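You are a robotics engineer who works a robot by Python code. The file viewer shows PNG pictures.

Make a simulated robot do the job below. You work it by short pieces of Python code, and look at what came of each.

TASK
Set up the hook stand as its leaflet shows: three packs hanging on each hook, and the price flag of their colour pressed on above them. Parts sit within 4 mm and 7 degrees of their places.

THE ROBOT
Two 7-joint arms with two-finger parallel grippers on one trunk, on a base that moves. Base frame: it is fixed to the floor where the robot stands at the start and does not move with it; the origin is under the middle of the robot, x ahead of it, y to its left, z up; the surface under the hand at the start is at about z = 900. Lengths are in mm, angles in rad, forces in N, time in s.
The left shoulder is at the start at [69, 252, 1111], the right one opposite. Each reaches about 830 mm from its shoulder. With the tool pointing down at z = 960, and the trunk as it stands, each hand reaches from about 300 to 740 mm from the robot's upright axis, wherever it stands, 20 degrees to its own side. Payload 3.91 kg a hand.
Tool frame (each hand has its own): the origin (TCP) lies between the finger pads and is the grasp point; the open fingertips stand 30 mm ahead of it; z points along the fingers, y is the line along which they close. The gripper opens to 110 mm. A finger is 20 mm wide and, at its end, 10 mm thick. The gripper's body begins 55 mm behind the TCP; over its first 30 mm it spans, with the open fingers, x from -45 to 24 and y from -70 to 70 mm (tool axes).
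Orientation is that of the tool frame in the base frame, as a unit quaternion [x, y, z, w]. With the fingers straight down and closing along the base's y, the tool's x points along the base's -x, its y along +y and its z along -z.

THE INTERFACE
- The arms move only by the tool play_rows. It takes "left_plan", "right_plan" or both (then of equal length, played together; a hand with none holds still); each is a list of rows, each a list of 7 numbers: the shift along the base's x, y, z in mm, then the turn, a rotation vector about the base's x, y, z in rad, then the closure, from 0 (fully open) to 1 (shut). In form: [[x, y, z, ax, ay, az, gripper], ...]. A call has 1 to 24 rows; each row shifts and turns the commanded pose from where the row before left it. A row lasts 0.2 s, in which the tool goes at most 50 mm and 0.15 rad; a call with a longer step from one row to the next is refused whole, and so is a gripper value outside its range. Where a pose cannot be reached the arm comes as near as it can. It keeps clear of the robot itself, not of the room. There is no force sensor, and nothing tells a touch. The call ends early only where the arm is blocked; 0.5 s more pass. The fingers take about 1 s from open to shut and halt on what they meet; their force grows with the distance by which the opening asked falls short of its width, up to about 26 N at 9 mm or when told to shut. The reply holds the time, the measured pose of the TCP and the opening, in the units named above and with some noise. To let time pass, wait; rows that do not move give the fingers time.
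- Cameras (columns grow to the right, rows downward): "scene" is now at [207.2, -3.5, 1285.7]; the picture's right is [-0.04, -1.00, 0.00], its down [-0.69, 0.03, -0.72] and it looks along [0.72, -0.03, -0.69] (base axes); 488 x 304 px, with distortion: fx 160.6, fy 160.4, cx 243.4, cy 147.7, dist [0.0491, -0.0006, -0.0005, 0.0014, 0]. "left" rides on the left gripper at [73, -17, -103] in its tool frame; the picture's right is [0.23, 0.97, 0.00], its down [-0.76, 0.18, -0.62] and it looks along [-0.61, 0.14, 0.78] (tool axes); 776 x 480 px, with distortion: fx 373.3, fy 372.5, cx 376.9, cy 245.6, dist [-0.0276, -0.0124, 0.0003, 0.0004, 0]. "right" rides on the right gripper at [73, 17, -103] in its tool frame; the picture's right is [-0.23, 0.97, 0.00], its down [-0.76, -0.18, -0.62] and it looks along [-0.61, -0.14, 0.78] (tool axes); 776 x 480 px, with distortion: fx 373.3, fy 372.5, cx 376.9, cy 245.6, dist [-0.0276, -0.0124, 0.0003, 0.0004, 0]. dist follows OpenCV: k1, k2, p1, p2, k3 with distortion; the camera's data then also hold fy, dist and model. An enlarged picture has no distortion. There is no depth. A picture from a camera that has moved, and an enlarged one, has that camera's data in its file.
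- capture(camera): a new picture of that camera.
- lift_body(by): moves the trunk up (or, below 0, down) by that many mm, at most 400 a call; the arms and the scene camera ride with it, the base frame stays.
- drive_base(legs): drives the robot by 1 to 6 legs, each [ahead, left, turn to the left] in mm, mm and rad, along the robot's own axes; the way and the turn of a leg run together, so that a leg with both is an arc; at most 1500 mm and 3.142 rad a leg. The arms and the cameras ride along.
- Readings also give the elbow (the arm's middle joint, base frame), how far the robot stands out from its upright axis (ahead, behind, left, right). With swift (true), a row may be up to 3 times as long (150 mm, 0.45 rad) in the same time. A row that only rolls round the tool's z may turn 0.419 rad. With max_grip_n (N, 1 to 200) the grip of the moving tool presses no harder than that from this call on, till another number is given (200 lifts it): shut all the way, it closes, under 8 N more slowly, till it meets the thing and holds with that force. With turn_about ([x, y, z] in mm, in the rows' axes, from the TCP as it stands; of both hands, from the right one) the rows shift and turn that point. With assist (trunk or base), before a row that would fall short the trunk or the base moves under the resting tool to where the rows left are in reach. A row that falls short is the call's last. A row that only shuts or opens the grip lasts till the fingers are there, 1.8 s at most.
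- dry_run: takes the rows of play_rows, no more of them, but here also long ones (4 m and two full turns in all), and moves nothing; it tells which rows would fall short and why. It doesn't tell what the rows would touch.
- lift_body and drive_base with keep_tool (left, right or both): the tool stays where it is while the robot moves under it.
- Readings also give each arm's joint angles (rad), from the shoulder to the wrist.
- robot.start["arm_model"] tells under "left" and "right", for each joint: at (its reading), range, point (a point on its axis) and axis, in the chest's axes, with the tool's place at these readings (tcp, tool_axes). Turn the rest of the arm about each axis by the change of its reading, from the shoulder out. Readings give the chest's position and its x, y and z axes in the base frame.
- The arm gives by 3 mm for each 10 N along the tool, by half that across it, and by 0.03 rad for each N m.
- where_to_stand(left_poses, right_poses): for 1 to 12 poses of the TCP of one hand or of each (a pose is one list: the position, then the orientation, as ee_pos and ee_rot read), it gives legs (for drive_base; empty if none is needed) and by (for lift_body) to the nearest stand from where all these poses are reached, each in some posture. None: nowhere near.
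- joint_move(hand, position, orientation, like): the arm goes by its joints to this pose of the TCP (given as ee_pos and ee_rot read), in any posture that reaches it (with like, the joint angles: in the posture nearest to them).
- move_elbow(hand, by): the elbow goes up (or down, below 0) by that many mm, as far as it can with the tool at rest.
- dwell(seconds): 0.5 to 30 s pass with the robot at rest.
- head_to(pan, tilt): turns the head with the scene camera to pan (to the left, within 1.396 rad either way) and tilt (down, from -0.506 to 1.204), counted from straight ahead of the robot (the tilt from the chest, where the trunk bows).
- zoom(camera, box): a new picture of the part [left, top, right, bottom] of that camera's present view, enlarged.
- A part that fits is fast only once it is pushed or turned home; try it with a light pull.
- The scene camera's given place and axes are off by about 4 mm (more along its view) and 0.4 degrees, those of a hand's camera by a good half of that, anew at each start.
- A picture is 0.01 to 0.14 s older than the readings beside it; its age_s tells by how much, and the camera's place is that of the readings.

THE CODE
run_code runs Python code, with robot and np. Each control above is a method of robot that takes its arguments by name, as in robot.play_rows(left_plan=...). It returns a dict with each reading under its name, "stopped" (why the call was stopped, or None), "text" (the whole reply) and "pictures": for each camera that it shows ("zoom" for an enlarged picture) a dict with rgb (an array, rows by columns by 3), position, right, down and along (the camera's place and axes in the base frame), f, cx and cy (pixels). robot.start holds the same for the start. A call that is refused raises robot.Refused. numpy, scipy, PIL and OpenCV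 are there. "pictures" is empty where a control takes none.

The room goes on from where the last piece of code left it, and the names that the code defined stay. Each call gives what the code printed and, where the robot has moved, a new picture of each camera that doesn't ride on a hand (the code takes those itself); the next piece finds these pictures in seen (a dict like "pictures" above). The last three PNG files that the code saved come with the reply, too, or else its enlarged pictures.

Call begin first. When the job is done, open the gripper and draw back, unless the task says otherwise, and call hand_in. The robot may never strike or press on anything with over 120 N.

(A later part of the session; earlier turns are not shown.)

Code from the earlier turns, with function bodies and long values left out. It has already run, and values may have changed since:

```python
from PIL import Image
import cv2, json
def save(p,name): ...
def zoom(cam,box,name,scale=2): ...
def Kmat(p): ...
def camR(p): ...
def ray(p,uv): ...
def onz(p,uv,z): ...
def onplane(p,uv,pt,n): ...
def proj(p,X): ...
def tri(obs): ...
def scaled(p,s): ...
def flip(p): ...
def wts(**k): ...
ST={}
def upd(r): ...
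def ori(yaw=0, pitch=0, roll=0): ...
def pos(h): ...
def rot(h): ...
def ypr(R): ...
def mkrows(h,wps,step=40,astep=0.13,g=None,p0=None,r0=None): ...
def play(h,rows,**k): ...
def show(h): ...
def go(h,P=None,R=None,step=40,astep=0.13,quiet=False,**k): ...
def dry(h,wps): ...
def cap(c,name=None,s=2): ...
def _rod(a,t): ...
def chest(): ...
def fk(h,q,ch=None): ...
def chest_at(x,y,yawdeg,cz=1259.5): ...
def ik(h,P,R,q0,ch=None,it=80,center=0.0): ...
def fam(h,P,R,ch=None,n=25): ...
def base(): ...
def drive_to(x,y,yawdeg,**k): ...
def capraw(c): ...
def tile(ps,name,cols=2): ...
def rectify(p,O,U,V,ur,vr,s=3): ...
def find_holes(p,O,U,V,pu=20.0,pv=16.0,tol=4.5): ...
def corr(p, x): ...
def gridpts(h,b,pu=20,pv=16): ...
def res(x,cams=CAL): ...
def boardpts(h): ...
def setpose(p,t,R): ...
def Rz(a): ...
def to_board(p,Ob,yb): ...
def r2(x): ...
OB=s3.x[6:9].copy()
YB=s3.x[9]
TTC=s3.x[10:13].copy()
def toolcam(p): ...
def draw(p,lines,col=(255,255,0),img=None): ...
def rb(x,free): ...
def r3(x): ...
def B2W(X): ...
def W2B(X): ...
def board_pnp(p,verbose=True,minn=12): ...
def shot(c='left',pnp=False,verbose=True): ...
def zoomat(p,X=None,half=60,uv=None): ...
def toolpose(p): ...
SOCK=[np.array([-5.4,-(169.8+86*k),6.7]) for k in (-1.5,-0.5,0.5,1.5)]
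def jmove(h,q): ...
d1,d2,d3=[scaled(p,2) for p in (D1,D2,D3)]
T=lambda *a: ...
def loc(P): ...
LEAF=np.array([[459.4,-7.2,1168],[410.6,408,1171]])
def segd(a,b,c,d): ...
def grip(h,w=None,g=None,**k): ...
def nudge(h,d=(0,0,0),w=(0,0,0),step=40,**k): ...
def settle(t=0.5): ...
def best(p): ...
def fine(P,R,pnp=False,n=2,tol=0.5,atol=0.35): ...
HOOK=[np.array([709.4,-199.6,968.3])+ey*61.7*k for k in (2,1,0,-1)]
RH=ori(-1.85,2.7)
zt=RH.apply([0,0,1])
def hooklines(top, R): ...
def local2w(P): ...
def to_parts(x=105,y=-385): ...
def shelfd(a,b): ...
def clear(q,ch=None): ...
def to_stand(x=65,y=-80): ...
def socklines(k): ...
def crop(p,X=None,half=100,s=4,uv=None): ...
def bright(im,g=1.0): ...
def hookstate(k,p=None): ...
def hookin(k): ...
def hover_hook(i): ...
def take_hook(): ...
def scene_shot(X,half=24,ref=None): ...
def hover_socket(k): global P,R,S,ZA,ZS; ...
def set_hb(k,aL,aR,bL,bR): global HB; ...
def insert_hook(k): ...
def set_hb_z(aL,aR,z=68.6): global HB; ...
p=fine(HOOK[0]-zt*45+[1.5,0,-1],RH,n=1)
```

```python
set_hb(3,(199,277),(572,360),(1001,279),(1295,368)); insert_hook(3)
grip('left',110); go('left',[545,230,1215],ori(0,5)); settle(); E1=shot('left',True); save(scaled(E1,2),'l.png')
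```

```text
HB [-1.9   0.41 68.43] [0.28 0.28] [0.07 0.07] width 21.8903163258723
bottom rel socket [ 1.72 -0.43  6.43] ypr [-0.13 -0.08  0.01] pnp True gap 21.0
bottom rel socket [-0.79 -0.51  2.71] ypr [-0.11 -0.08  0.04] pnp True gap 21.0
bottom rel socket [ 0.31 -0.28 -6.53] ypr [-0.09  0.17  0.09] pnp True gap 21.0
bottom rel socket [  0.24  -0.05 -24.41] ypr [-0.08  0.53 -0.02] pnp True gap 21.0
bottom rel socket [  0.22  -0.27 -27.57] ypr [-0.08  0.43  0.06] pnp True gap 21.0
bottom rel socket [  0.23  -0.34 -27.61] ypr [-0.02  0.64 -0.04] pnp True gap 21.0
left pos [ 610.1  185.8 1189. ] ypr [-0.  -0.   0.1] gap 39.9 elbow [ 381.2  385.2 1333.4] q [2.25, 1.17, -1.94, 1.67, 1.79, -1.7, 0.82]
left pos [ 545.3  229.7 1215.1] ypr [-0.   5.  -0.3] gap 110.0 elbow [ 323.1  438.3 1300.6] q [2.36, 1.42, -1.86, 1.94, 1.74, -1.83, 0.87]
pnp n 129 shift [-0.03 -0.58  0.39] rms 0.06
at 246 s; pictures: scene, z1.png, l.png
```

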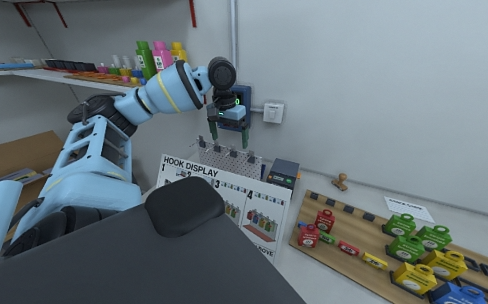

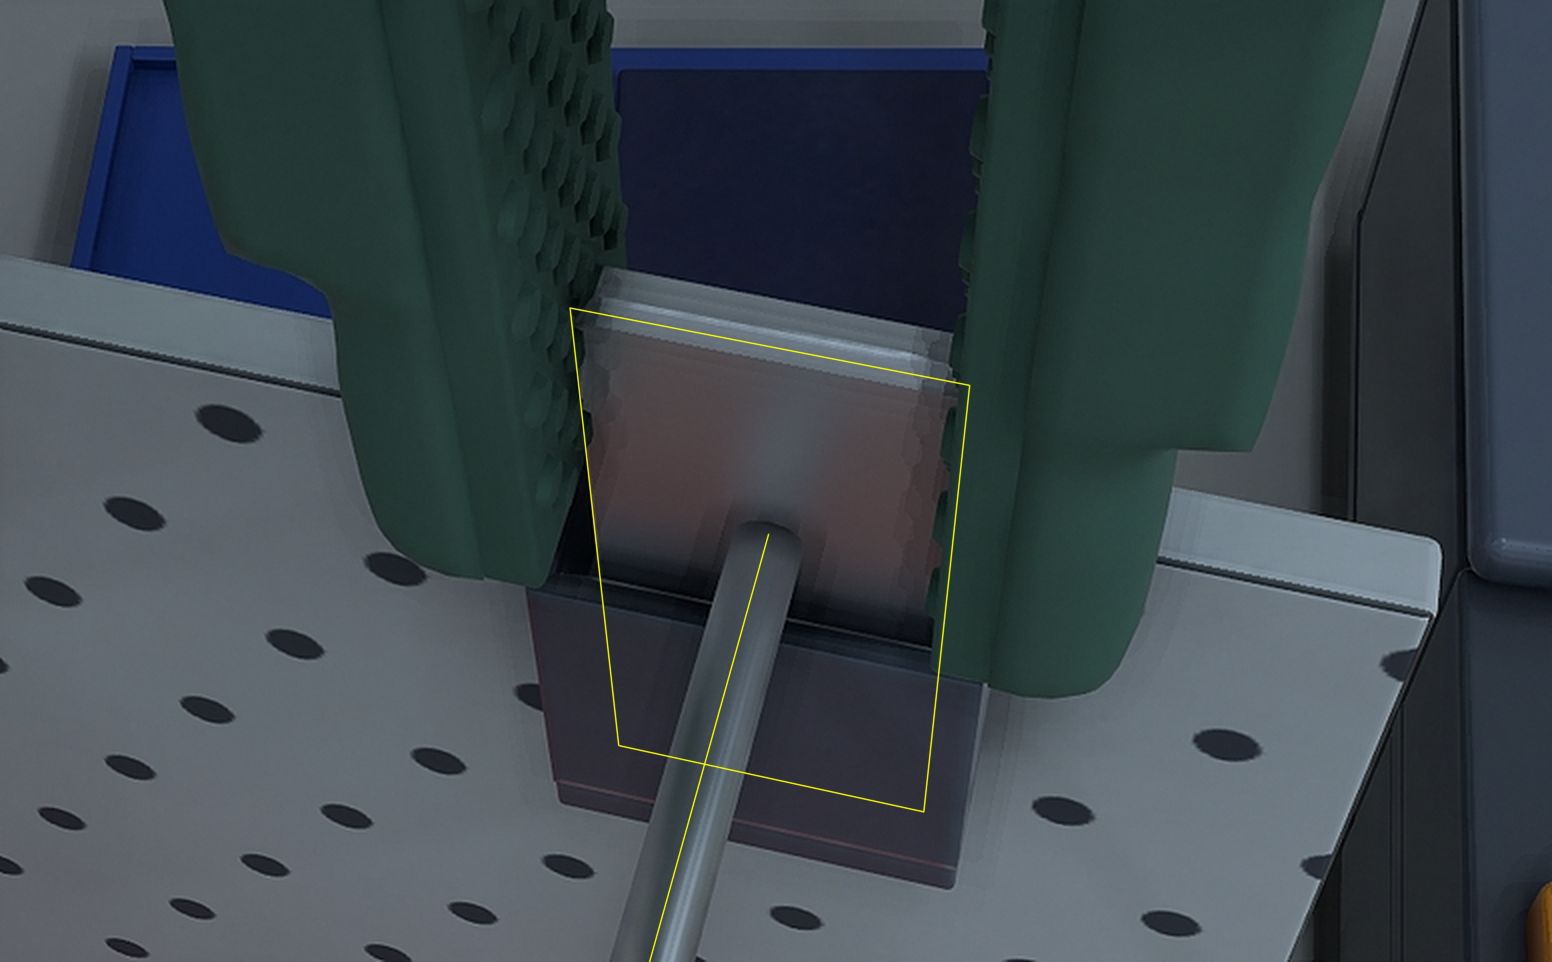

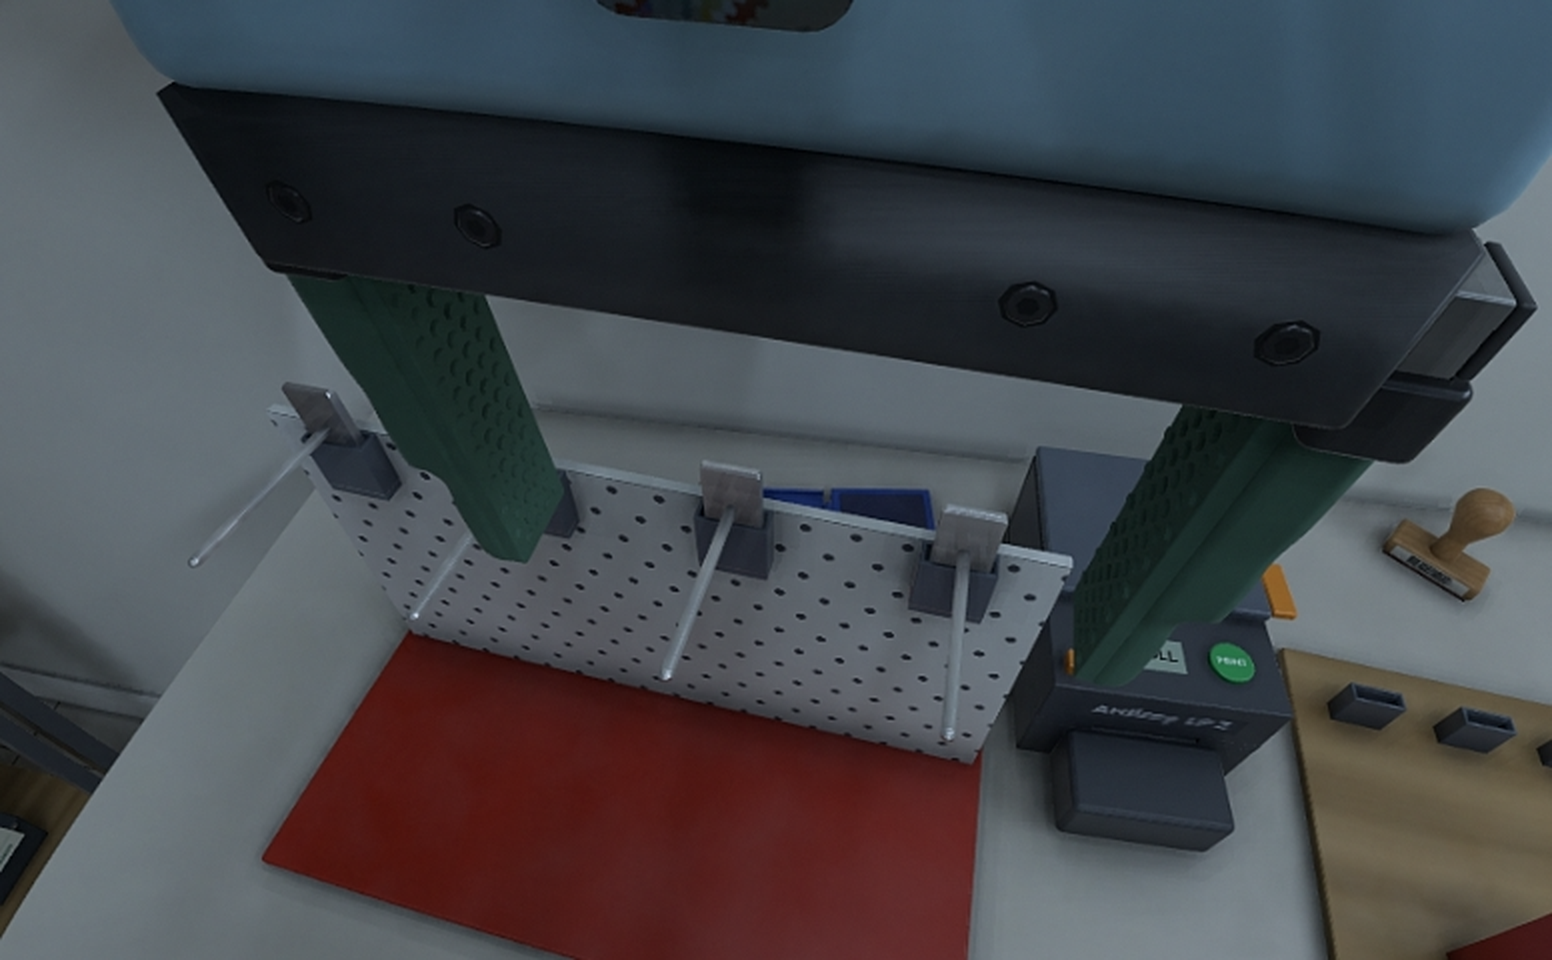

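```python
go('left',[560,400,1215],ori(-20,5)); print(clear(ST['left_joint angles'])); settle(); E2=shot('left',True); save(scaled(E2,2),'l.png')
```

```text
left pos [ 558.6  400.7 1215.8] ypr [-20.1   5.1  -0.4] gap 110.0 elbow [ 275.1  464.7 1257.1] q [2.36, 1.63, -1.73, 1.61, 1.56, -1.98, -0.02]
{'upper': 170, 'fore': 148, 'cam': 156, 'shelf': 125}
pnp n 107 shift [0.01 0.58 0.46] rms 0.09
at 248 s; pictures: scene, l.png
```

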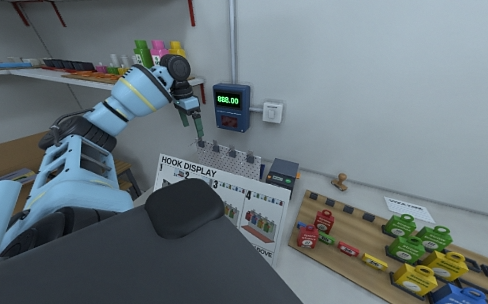

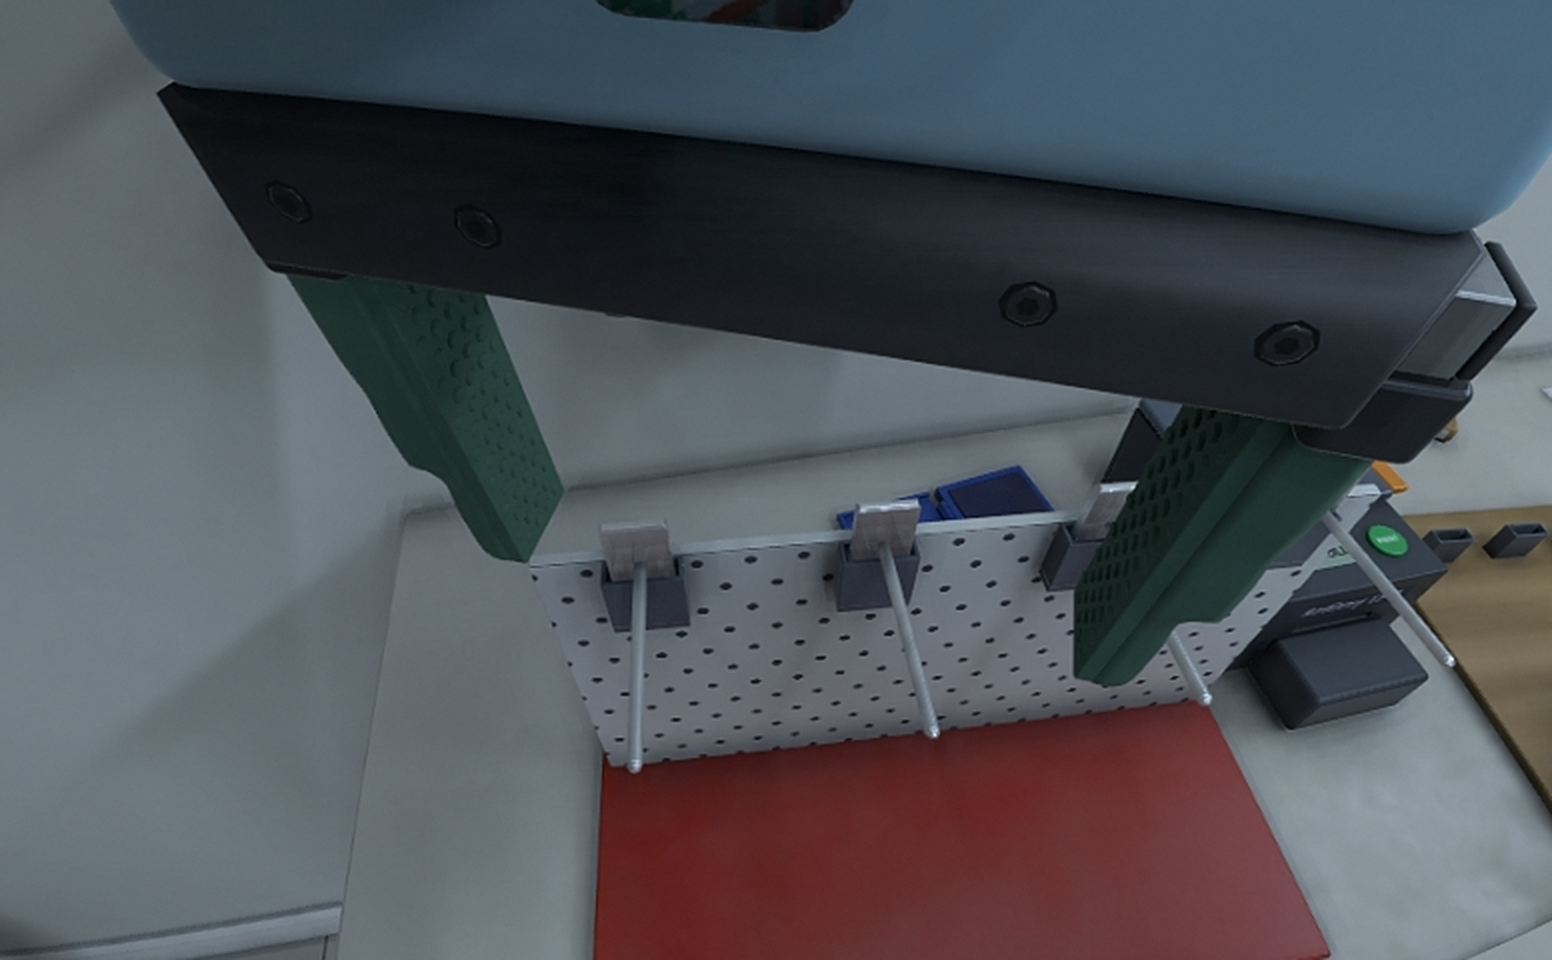

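```python
e1,e2=scaled(E1,2),scaled(E2,2)
TIP=[]
for k,(a_,b_) in enumerate([((194,561),(634,767)),((413,615),(933,733)),((666,675),(1205,699)),((948,736),(1448,661))]):
    X,e=tri([(e1,a_),(e2,b_)]); TIP.append(W2B(X)); print(k,W2B(X),W2B(X)-SOCK[k],e)
print('roots',[W2B(onplane(p,[uv],B2W([-7.6,0,0]),Rz(YB)[:,0]))[0] for p,uv in [(e1,(326,432)),(e2,(640,567)),(e2,(884,546)),(e1,(727,513)),(e1,(963,557))]])
print('top front',[W2B(onplane(p,[uv],B2W([-7.8,0,0]),Rz(YB)[:,0]))[0] for p,uv in [(e2,(600,527)),(e2,(857,510)),(e1,(701,467)),(e1,(943,512))]])
zb=W2B(onplane(e2,[(611,768)],OB,Rz(YB)[:,0]))[0]; print('board foot',zb, B2W(zb))
print('base front',W2B(onz(e1,[(263,858)],B2W(zb)[2])),W2B(onz(e2,[(1329,955)],B2W(zb)[2])))
# leaflet top view (pixel picks from the enlarged picture)
src=np.float32([(367,187),(1182,549),(1055,852),(279,474)])
for Dp in (130,135,140):
    Hm=cv2.getPerspectiveTransform(src,np.float32([(0,0),(348,0),(348,Dp),(0,Dp)]))
    f=lambda L: cv2.perspectiveTransform(np.float32([L]),Hm)[0]
    print(Dp,'board',f([(366,227),(362,237),(1153,581),(1149,591)]).ravel(),'\n flag',f([(779,429),(773,446),(896,480),(890,497)]).ravel(),'\n packs',f([(767,462),(754,499),(740,536),(727,572),(884,514),(843,627)]).ravel(),'rod',f([(784,602)]).ravel())
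```

```text
0 [-79.8 -41.2  16.6] [-74.4  -0.4   9.9] [0.4 0.4]
1 [ -79.8 -127.2   16.8] [-74.4  -0.4  10.1] [0.2 0.2]
2 [ -79.5 -213.5   16.2] [-74.1  -0.7   9.5] [0.1 0.1]
3 [ -79.4 -299.5   18.6] [-74.   -0.7  11.9] [0.3 0.3]
roots [array([ -7.6, -38.7,  10.4]), array([ -7.6, -41. ,  11.5]), array([  -7.6, -128. ,   11.5]), array([  -7.6, -211.2,    9.3]), array([  -7.6, -299.7,   10.5])]
top front [array([ -7.8, -31.2,  35.4]), array([  -7.8, -116.2,   33.5]), array([  -7.8, -202.7,   32.7]), array([  -7.8, -288.7,   32.9])]
board foot [   0.    -0.3 -179.5] [639.9 484.6 907.4]
base front [[-134.1    3.4 -179.5]] [[-134.6 -343.3 -179.5]]
130 board [  4.7  15.6   4.3  20.2 342.9  15.7 343.   19.9] 
 flag [192.5  21.7 192.6  28.9 241.6  21.  241.7  28.2] 
 packs [192.6  35.9 192.7  51.9 192.6  68.2 192.6  84.1 241.9  35.4 242.6  84.2] rod [217.8  85.2]
135 board [  4.7  16.2   4.3  21.  342.9  16.3 343.   20.6] 
 flag [192.5  22.5 192.6  30.1 241.6  21.8 241.7  29.3] 
 packs [192.6  37.3 192.7  53.9 192.6  70.8 192.6  87.3 241.9  36.7 242.6  87.4] rod [217.8  88.5]
140 board [  4.7  16.8   4.3  21.8 342.9  16.9 343.   21.4] 
 flag [192.5  23.3 192.6  31.2 241.6  22.6 241.7  30.3] 
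 packs [192.6  38.6 192.7  55.9 192.6  73.4 192.6  90.5 241.9  38.1 242.6  90.6] rod [217.8  91.8]
at 248 s; pictures: none, as the robot has not moved
```

```python
go('left',[570,185,1190],ori(0,0)); settle(); p=shot('left',True); P,R=best(p)
z,s=scene_shot(P+[-30,0,70],50)
cam=P+R.apply(TTC)
Image.fromarray(draw(z,[[cam],[cam,cam+[0,0,-20]],[cam,cam+[-20,0,0]],LEAF])).save('z1.png')
z2=scaled(zoomat(s,B2W([-45,-170,10]),48),3); RODS=z2; save(z2,'z2.png'); E3=p
```

```text
left pos [ 569.   185.4 1189.9] ypr [ 0.1 -0.1  0.3] gap 110.0 elbow [ 365.9  406.1 1313. ] q [2.2, 1.27, -1.8, 1.84, 1.78, -1.77, 0.92]
pnp n 118 shift [-2.03  0.12  0.14] rms 0.11
at 250 s; pictures: scene, z1.png, z2.png
```

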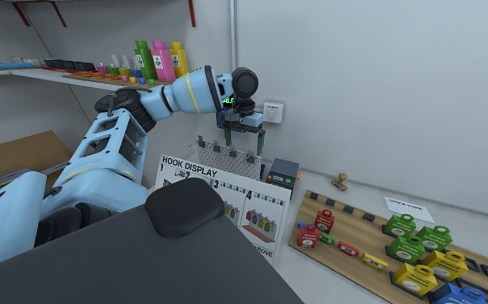

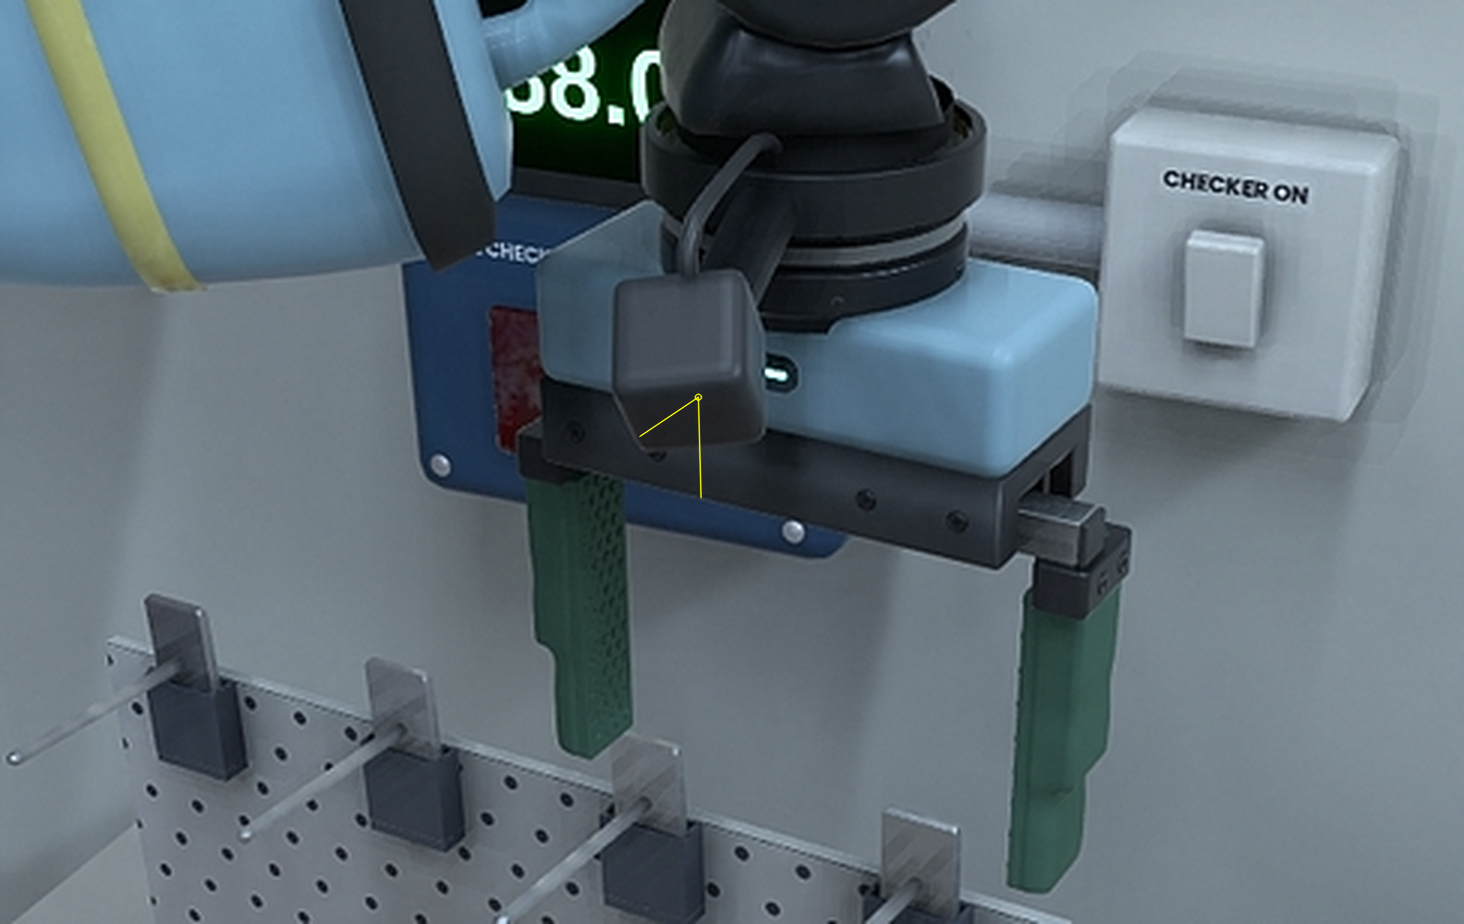

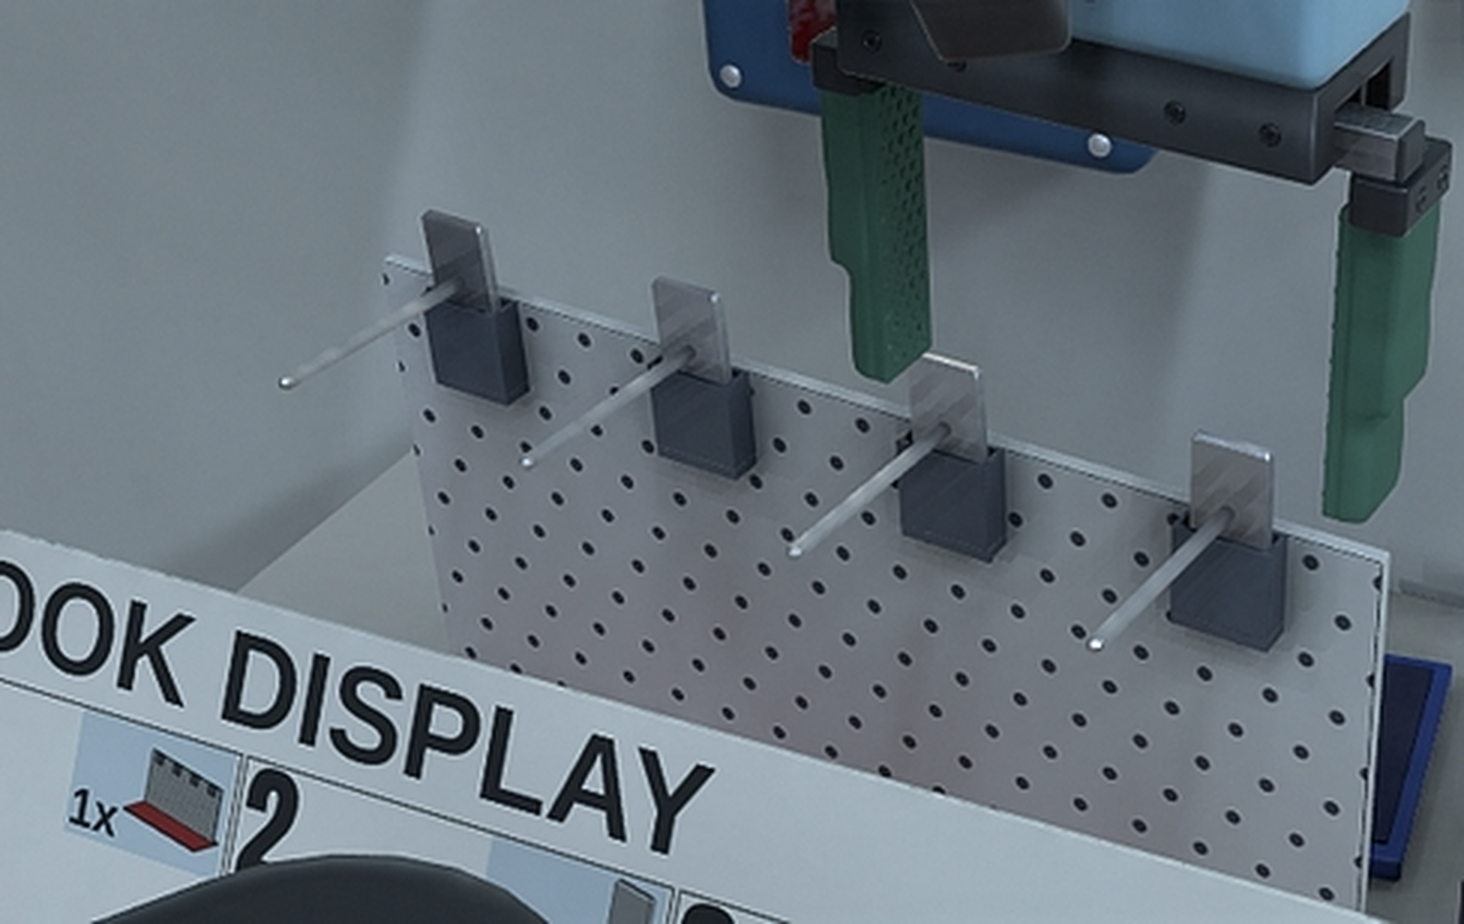

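```python
TIP=[];ROOT=[]
for k,(a_,b_,c_,r_) in enumerate([((194,561),(634,767),(285,383),(456,286)),((413,615),(933,733),(526,463),(687,352)),((666,675),(1205,699),(795,551),(943,429)),((948,736),(1448,661),(1096,645),(1226,516))]):
    X,e=tri([(e1,a_),(e2,b_),(RODS,c_)]); TIP.append(W2B(X)); r=W2B(onplane(RODS,[r_],B2W([-7.8,0,0]),Rz(YB)[:,0]))[0]; ROOT.append(r); print(k,W2B(X),e,'root',r)
to_parts(105,-385)
go('left',[600,-350,1150],ori(0,0)); settle(); F1=shot('left'); save(scaled(F1,2),'l.png')
go('left',[520,-130,1170],ori(0,0)); print(clear(ST['left_joint angles'])); settle(); F2=shot('left'); save(scaled(F2,2),'l2.png')
```

```text
0 [-79.7 -41.1  16.2] [0.4 0.4 0.2] root [ -7.8 -39.2  11.2]
1 [ -79.7 -127.3   16.4] [0.3 0.3 0.2] root [  -7.8 -125.9   12.7]
2 [ -79.5 -213.5   16.5] [0.1 0.3 0.4] root [  -7.8 -212.6   12.8]
3 [ -79.2 -299.7   18.5] [0.4 0.1 0.3] root [  -7.8 -299.1   12.3]
base [ 106.1 -382.7] yaw -19.8 t 255.5 out [473.0, 280.0, 602.0, 474.0]
left pos [ 664.9  -83.  1289.5] ypr [-0.  -0.   0.1] gap 110.0 elbow [ 429.7   74.8 1355.8] q [2.28, 1.1, -1.73, 1.43, 1.78, -1.97, 0.69]
left pos [ 597.3 -348.3 1152.3] ypr [0.1 0.  0.1] gap 110.0 elbow [ 504.4  -55.  1344.6] q [2.02, 0.69, -1.77, 1.73, 1.82, -1.54, 1.36]
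left pos [ 523.4 -131.8 1167.2] ypr [-0.   0.1  0. ] gap 110.0 elbow [ 376.7  132.6 1292.7] q [2.14, 1.4, -1.73, 2.2, 1.8, -1.76, 1.16]
{'upper': 142, 'fore': 142, 'cam': 177, 'shelf': 434}
at 262 s; pictures: scene, l.png, l2.png
```

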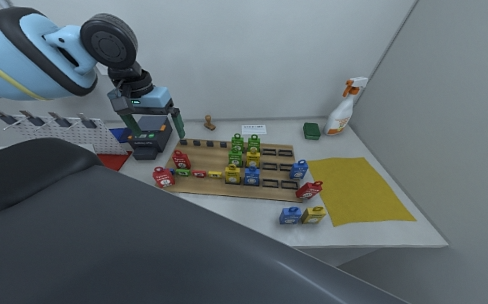

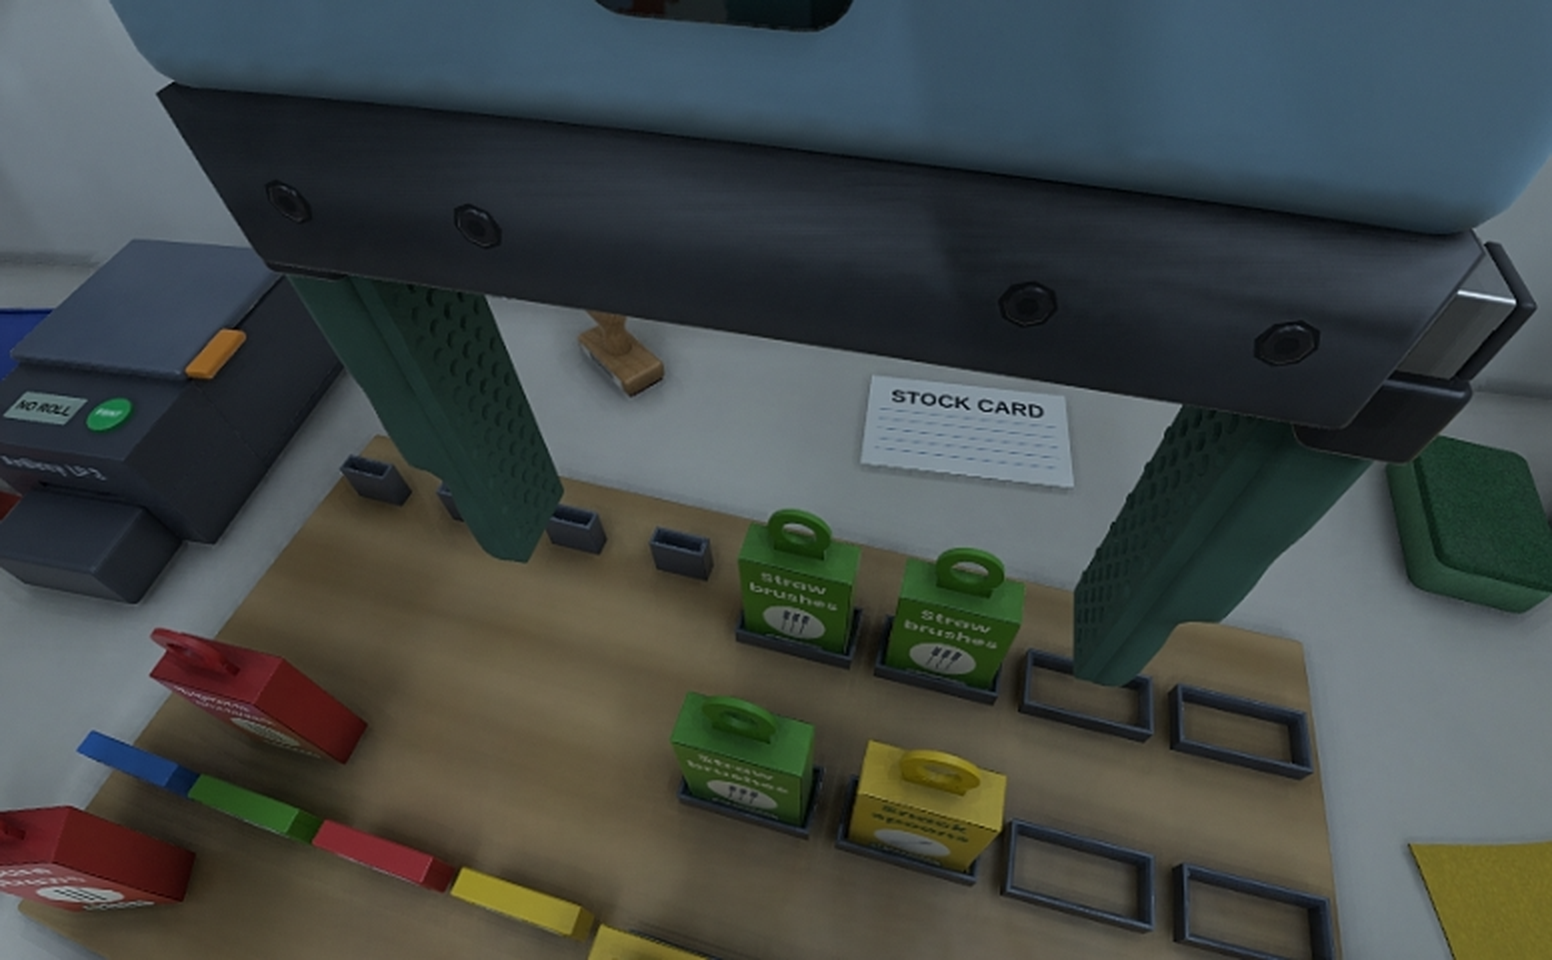

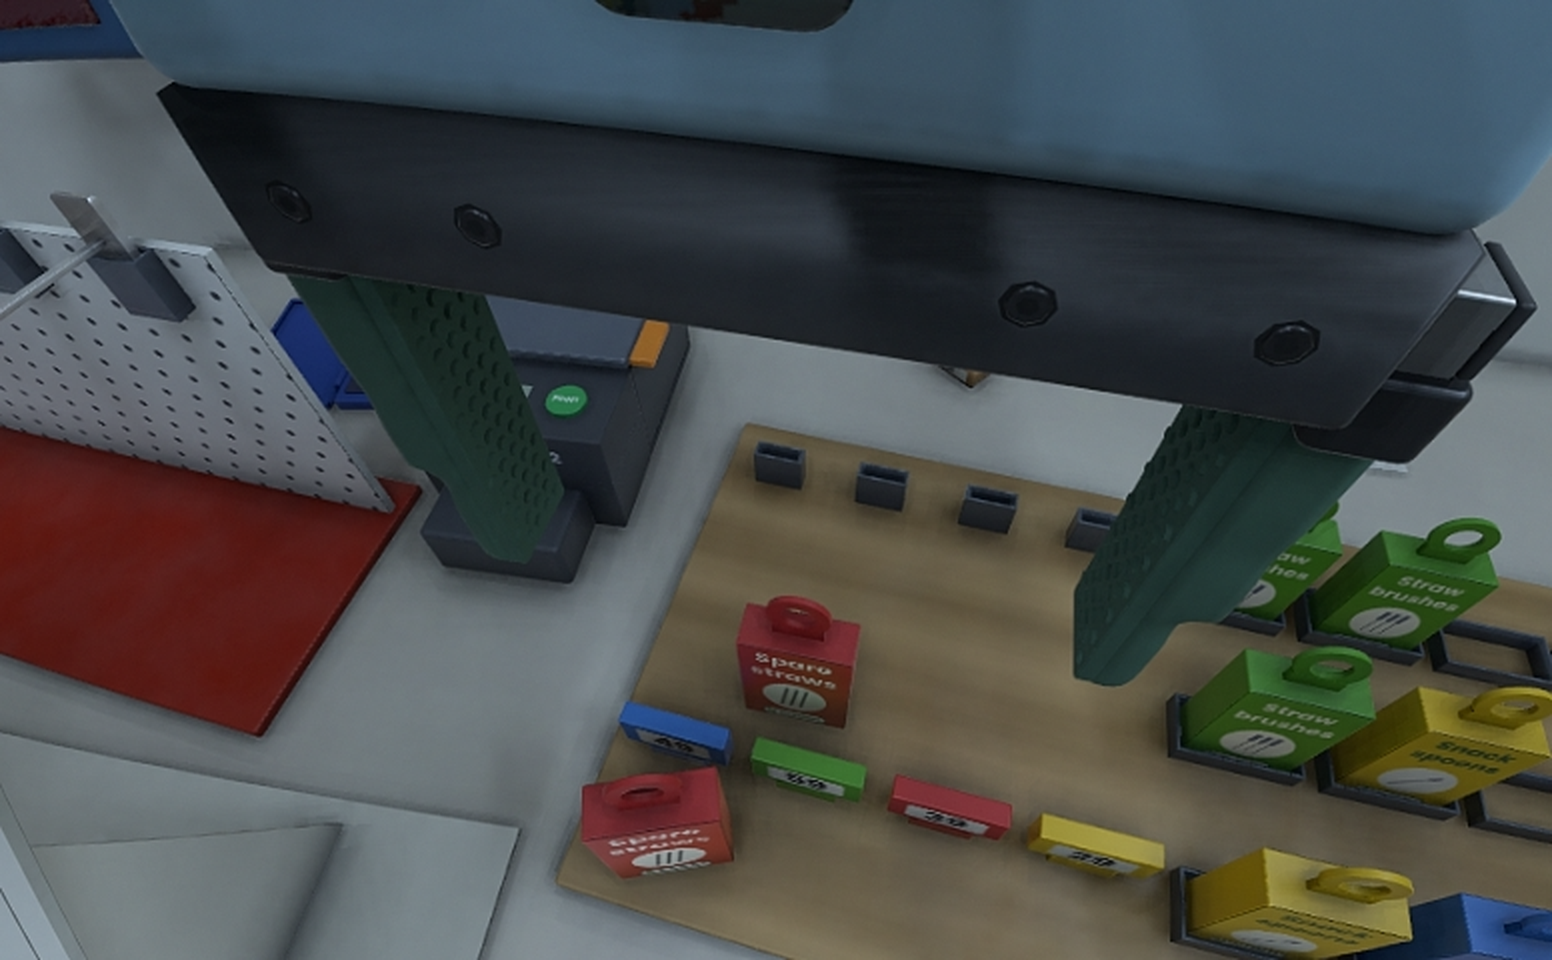

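```python
f1,f2=scaled(F1,2),scaled(F2,2)
X,e=tri([(f1,(671,734)),(f2,(1246,688))]); print(X,e); X2,e=tri([(f1,(811,765)),(f2,(1375,716))]); print(X2,e)
GC=(X+X2)/2+[10,0,0]
go('left',[560,GC[1],1110],ori(0,10)); settle(); F3=shot('left'); Z3=scaled(zoomat(F3,GC+[0,0,-10],130),2); save(Z3,'z1.png')
go('left',[590,GC[1]+80,1090],ori(-45,5)); settle(); F4=shot('left'); Z4=scaled(zoomat(F4,GC+[0,0,-10],130),2); save(Z4,'z2.png')
go('left',[500,-570,1160],ori(-10,0)); settle(); F5=shot('left'); save(scaled(F5,2),'l.png')
```

```text
[ 601.8 -300.8  980.7] [1.1 1.1]
[ 602.6 -353.3  978.2] [1.9 1.9]
left pos [ 558.1 -327.3 1110.4] ypr [-0.1 10.   0. ] gap 110.0 elbow [ 499.1  -19.6 1328.9] q [1.99, 0.8, -1.81, 2.06, 1.57, -1.46, 1.59]
left pos [ 590.1 -246.  1091.3] ypr [-45.2   5.   -0.1] gap 110.0 elbow [ 463.2   50.1 1300.3] q [1.94, 1.05, -1.82, 2.0, 1.63, -1.42, 0.49]
left pos [ 500.9 -569.4 1158.3] ypr [-9.8 -0.   0.3] gap 110.0 elbow [ 491.3 -262.1 1354. ] q [1.99, 0.06, -1.7, 1.37, 1.88, -1.53, 1.46]
at 269 s; pictures: scene, z1.png, z2.png, l.png
```

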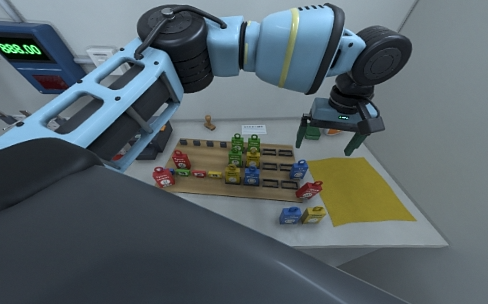

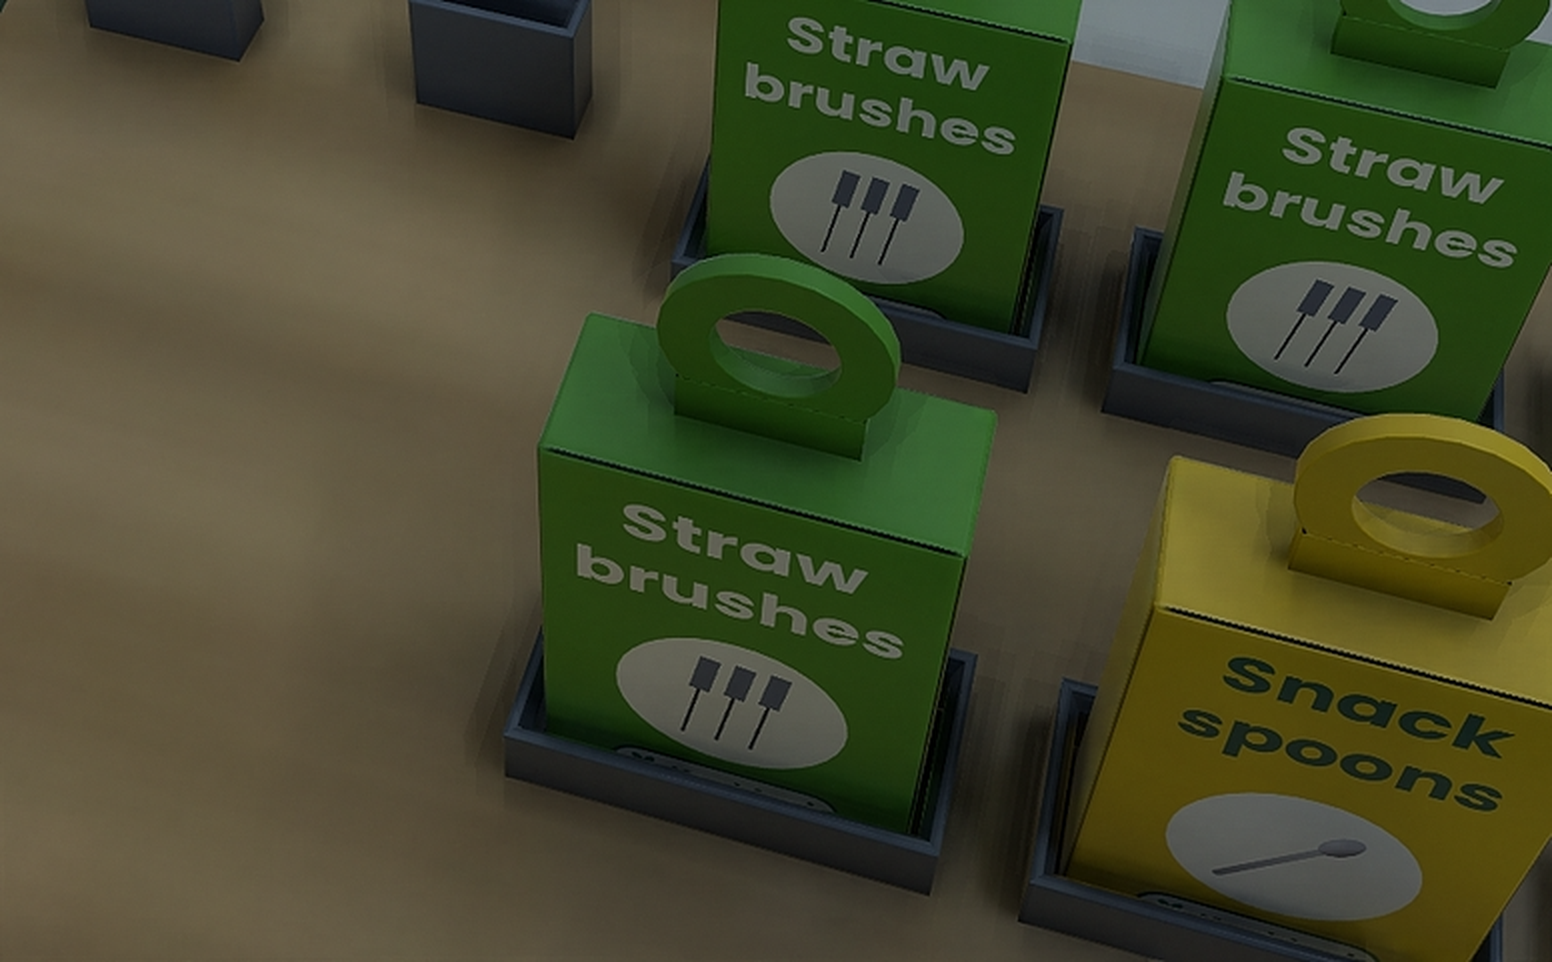

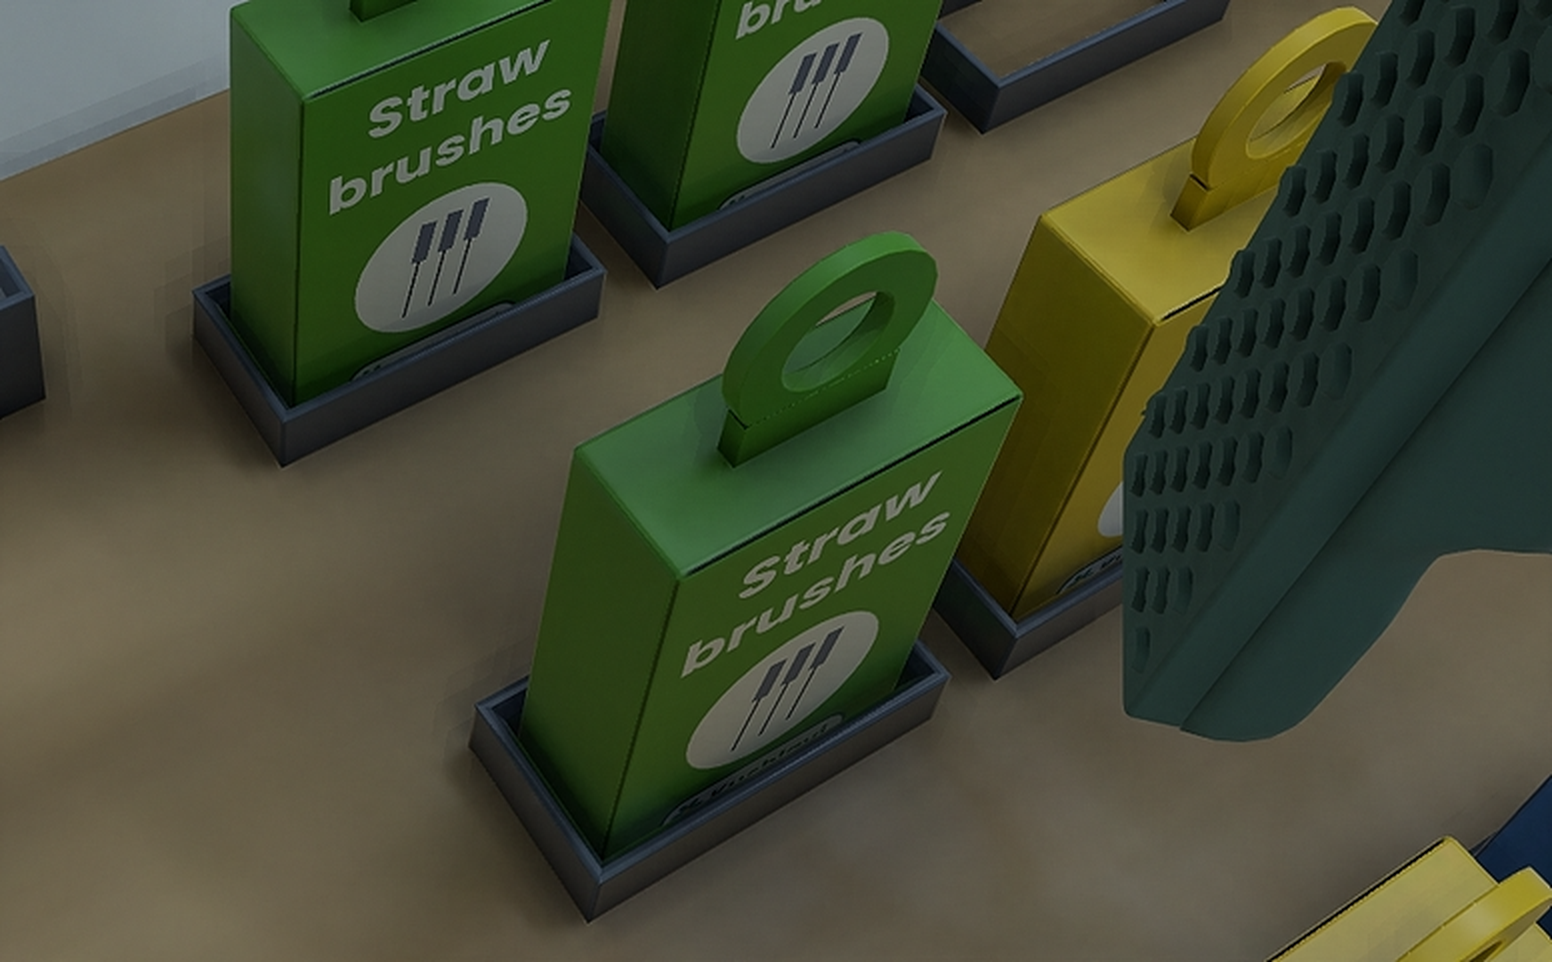

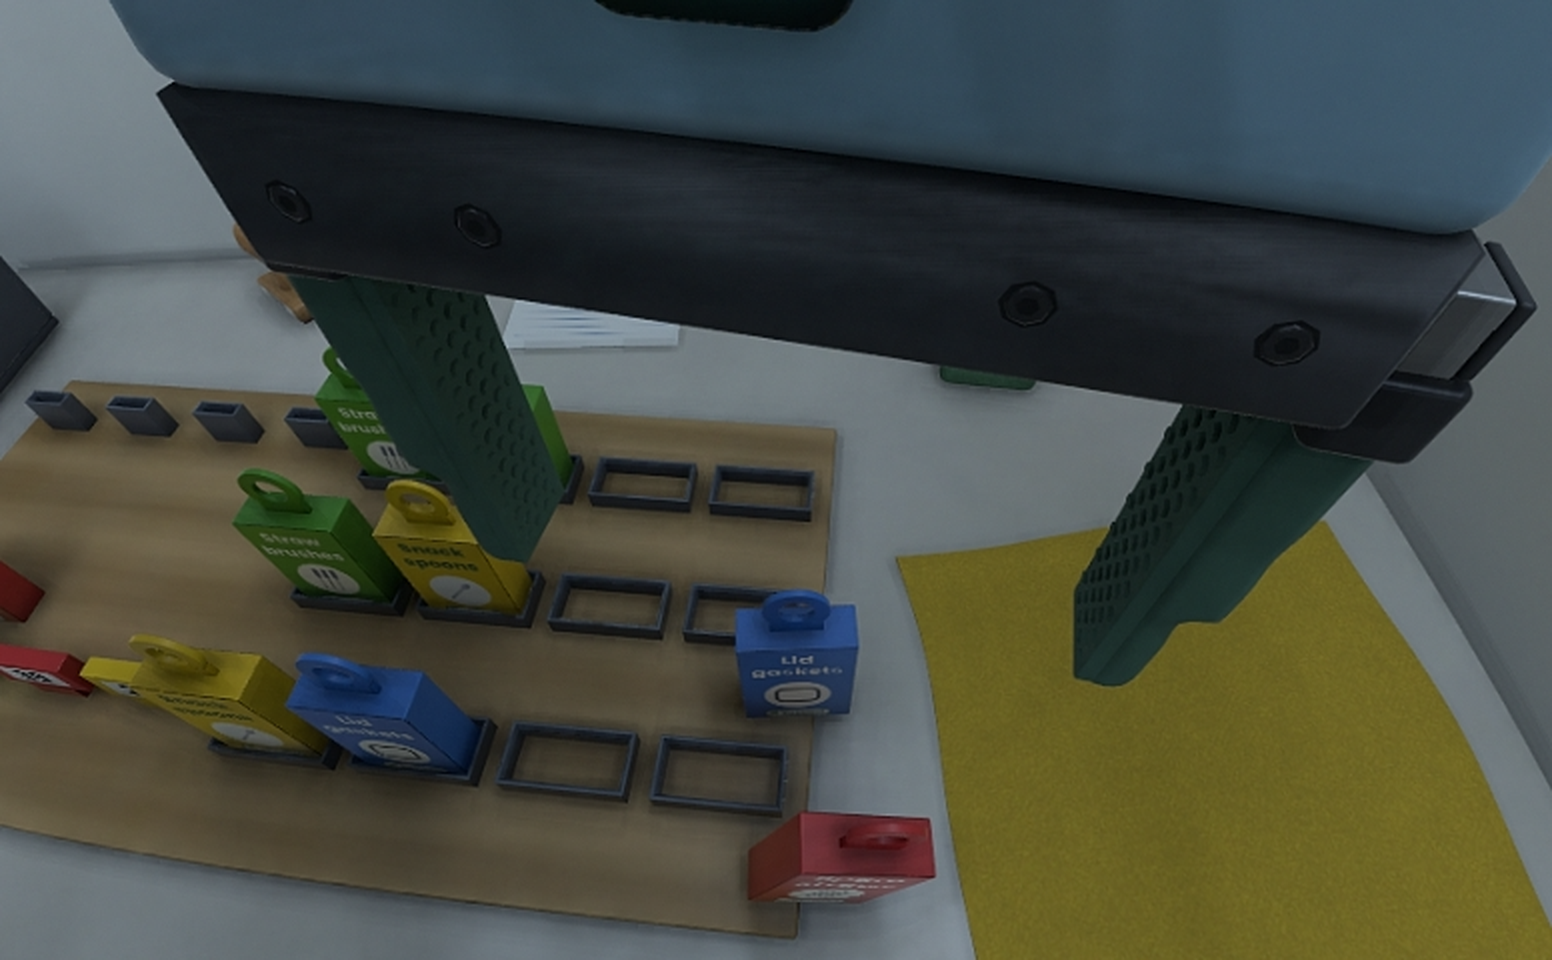

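```python
pp={}
for n,a_,b_ in [('FL',(540,445),(680,579)),('FR',(967,555),(1023,395)),('BL',(587,313),(573,447)),('neckL',(675,413),(733,467)),('neckR',(862,461),(886,387)),('holderFL',(505,777),(590,921)),('holderFR',(930,895),(931,715))]:
    X,e=tri([(Z3,a_),(Z4,b_)]); pp[n]=X; print(n,X,e)
pp['BR']=onz(Z3,[(998,412)],pp['FR'][2])[0]
print('w',np.linalg.norm(pp['FL']-pp['FR']),'t',np.linalg.norm(pp['FL']-pp['BL']),np.linalg.norm(pp['FR']-pp['BR']))
u=pp['FR']-pp['FL'];u[2]=0;u/=np.linalg.norm(u); n=np.cross(u,[0,0,1]); cen=(pp['FL']+pp['FR']+pp['BL']+pp['BR'])/4
print('neck off',(pp['neckL']-cen)@n,(pp['neckR']-cen)@n)
O_=cen+n*((pp['neckL']+pp['neckR'])/2-cen).dot(n)
ims=[rectify(z,O_,u,np.array([0,0,-1.]),(-30,30),(-40,10),12) for z in (Z3,Z4)]
for im in ims:
    for k in range(0,61,5): cv2.line(im,(k*12,0),(k*12,10),(255,255,0),1)
    for k in range(0,51,5): cv2.line(im,(0,k*12),(10,k*12),(255,255,0),1)
tile(ims,'t.png')
go('left',[400,-600,1140],ori(-25,0)); settle(); F6=shot('left'); save(scaled(F6,2),'l.png')
go('left',[470,-480,1110],ori(-50,5)); settle(); F7=shot('left'); save(scaled(F7,2),'l2.png')
```

```text
FL [ 600.1 -302.   984.6] [0.2 0.2]
FR [ 598.4 -350.9  984.4] [0.2 0.2]
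BL [ 619.3 -302.3  984.4] [0.5 0.5]
neckL [ 607.9 -315.8  984.8] [0.3 0.3]
neckR [ 607.  -337.7  984.9] [0.4 0.4]
holderFL [ 595.4 -297.2  910.9] [0.4 0.4]
holderFR [ 593.7 -355.1  910.8] [0.4 0.4]
w 48.96292248561277 t 19.18907487203912 18.725637232853817
neck off 1.1965042644572683 1.2894607935802564
left pos [ 400.6 -599.7 1139.3] ypr [-25.1  -0.2   0.1] gap 110.0 elbow [ 473.3 -299.8 1354. ] q [1.99, -0.07, -1.68, 1.52, 1.88, -1.46, 1.46]
left pos [ 469.6 -482.3 1110.8] ypr [-50.    5.2  -0.2] gap 110.0 elbow [ 517.4 -165.2 1337.3] q [1.95, 0.36, -1.72, 1.91, 1.7, -1.38, 1.0]
at 272 s; pictures: scene, t.png, l.png, l2.png
```

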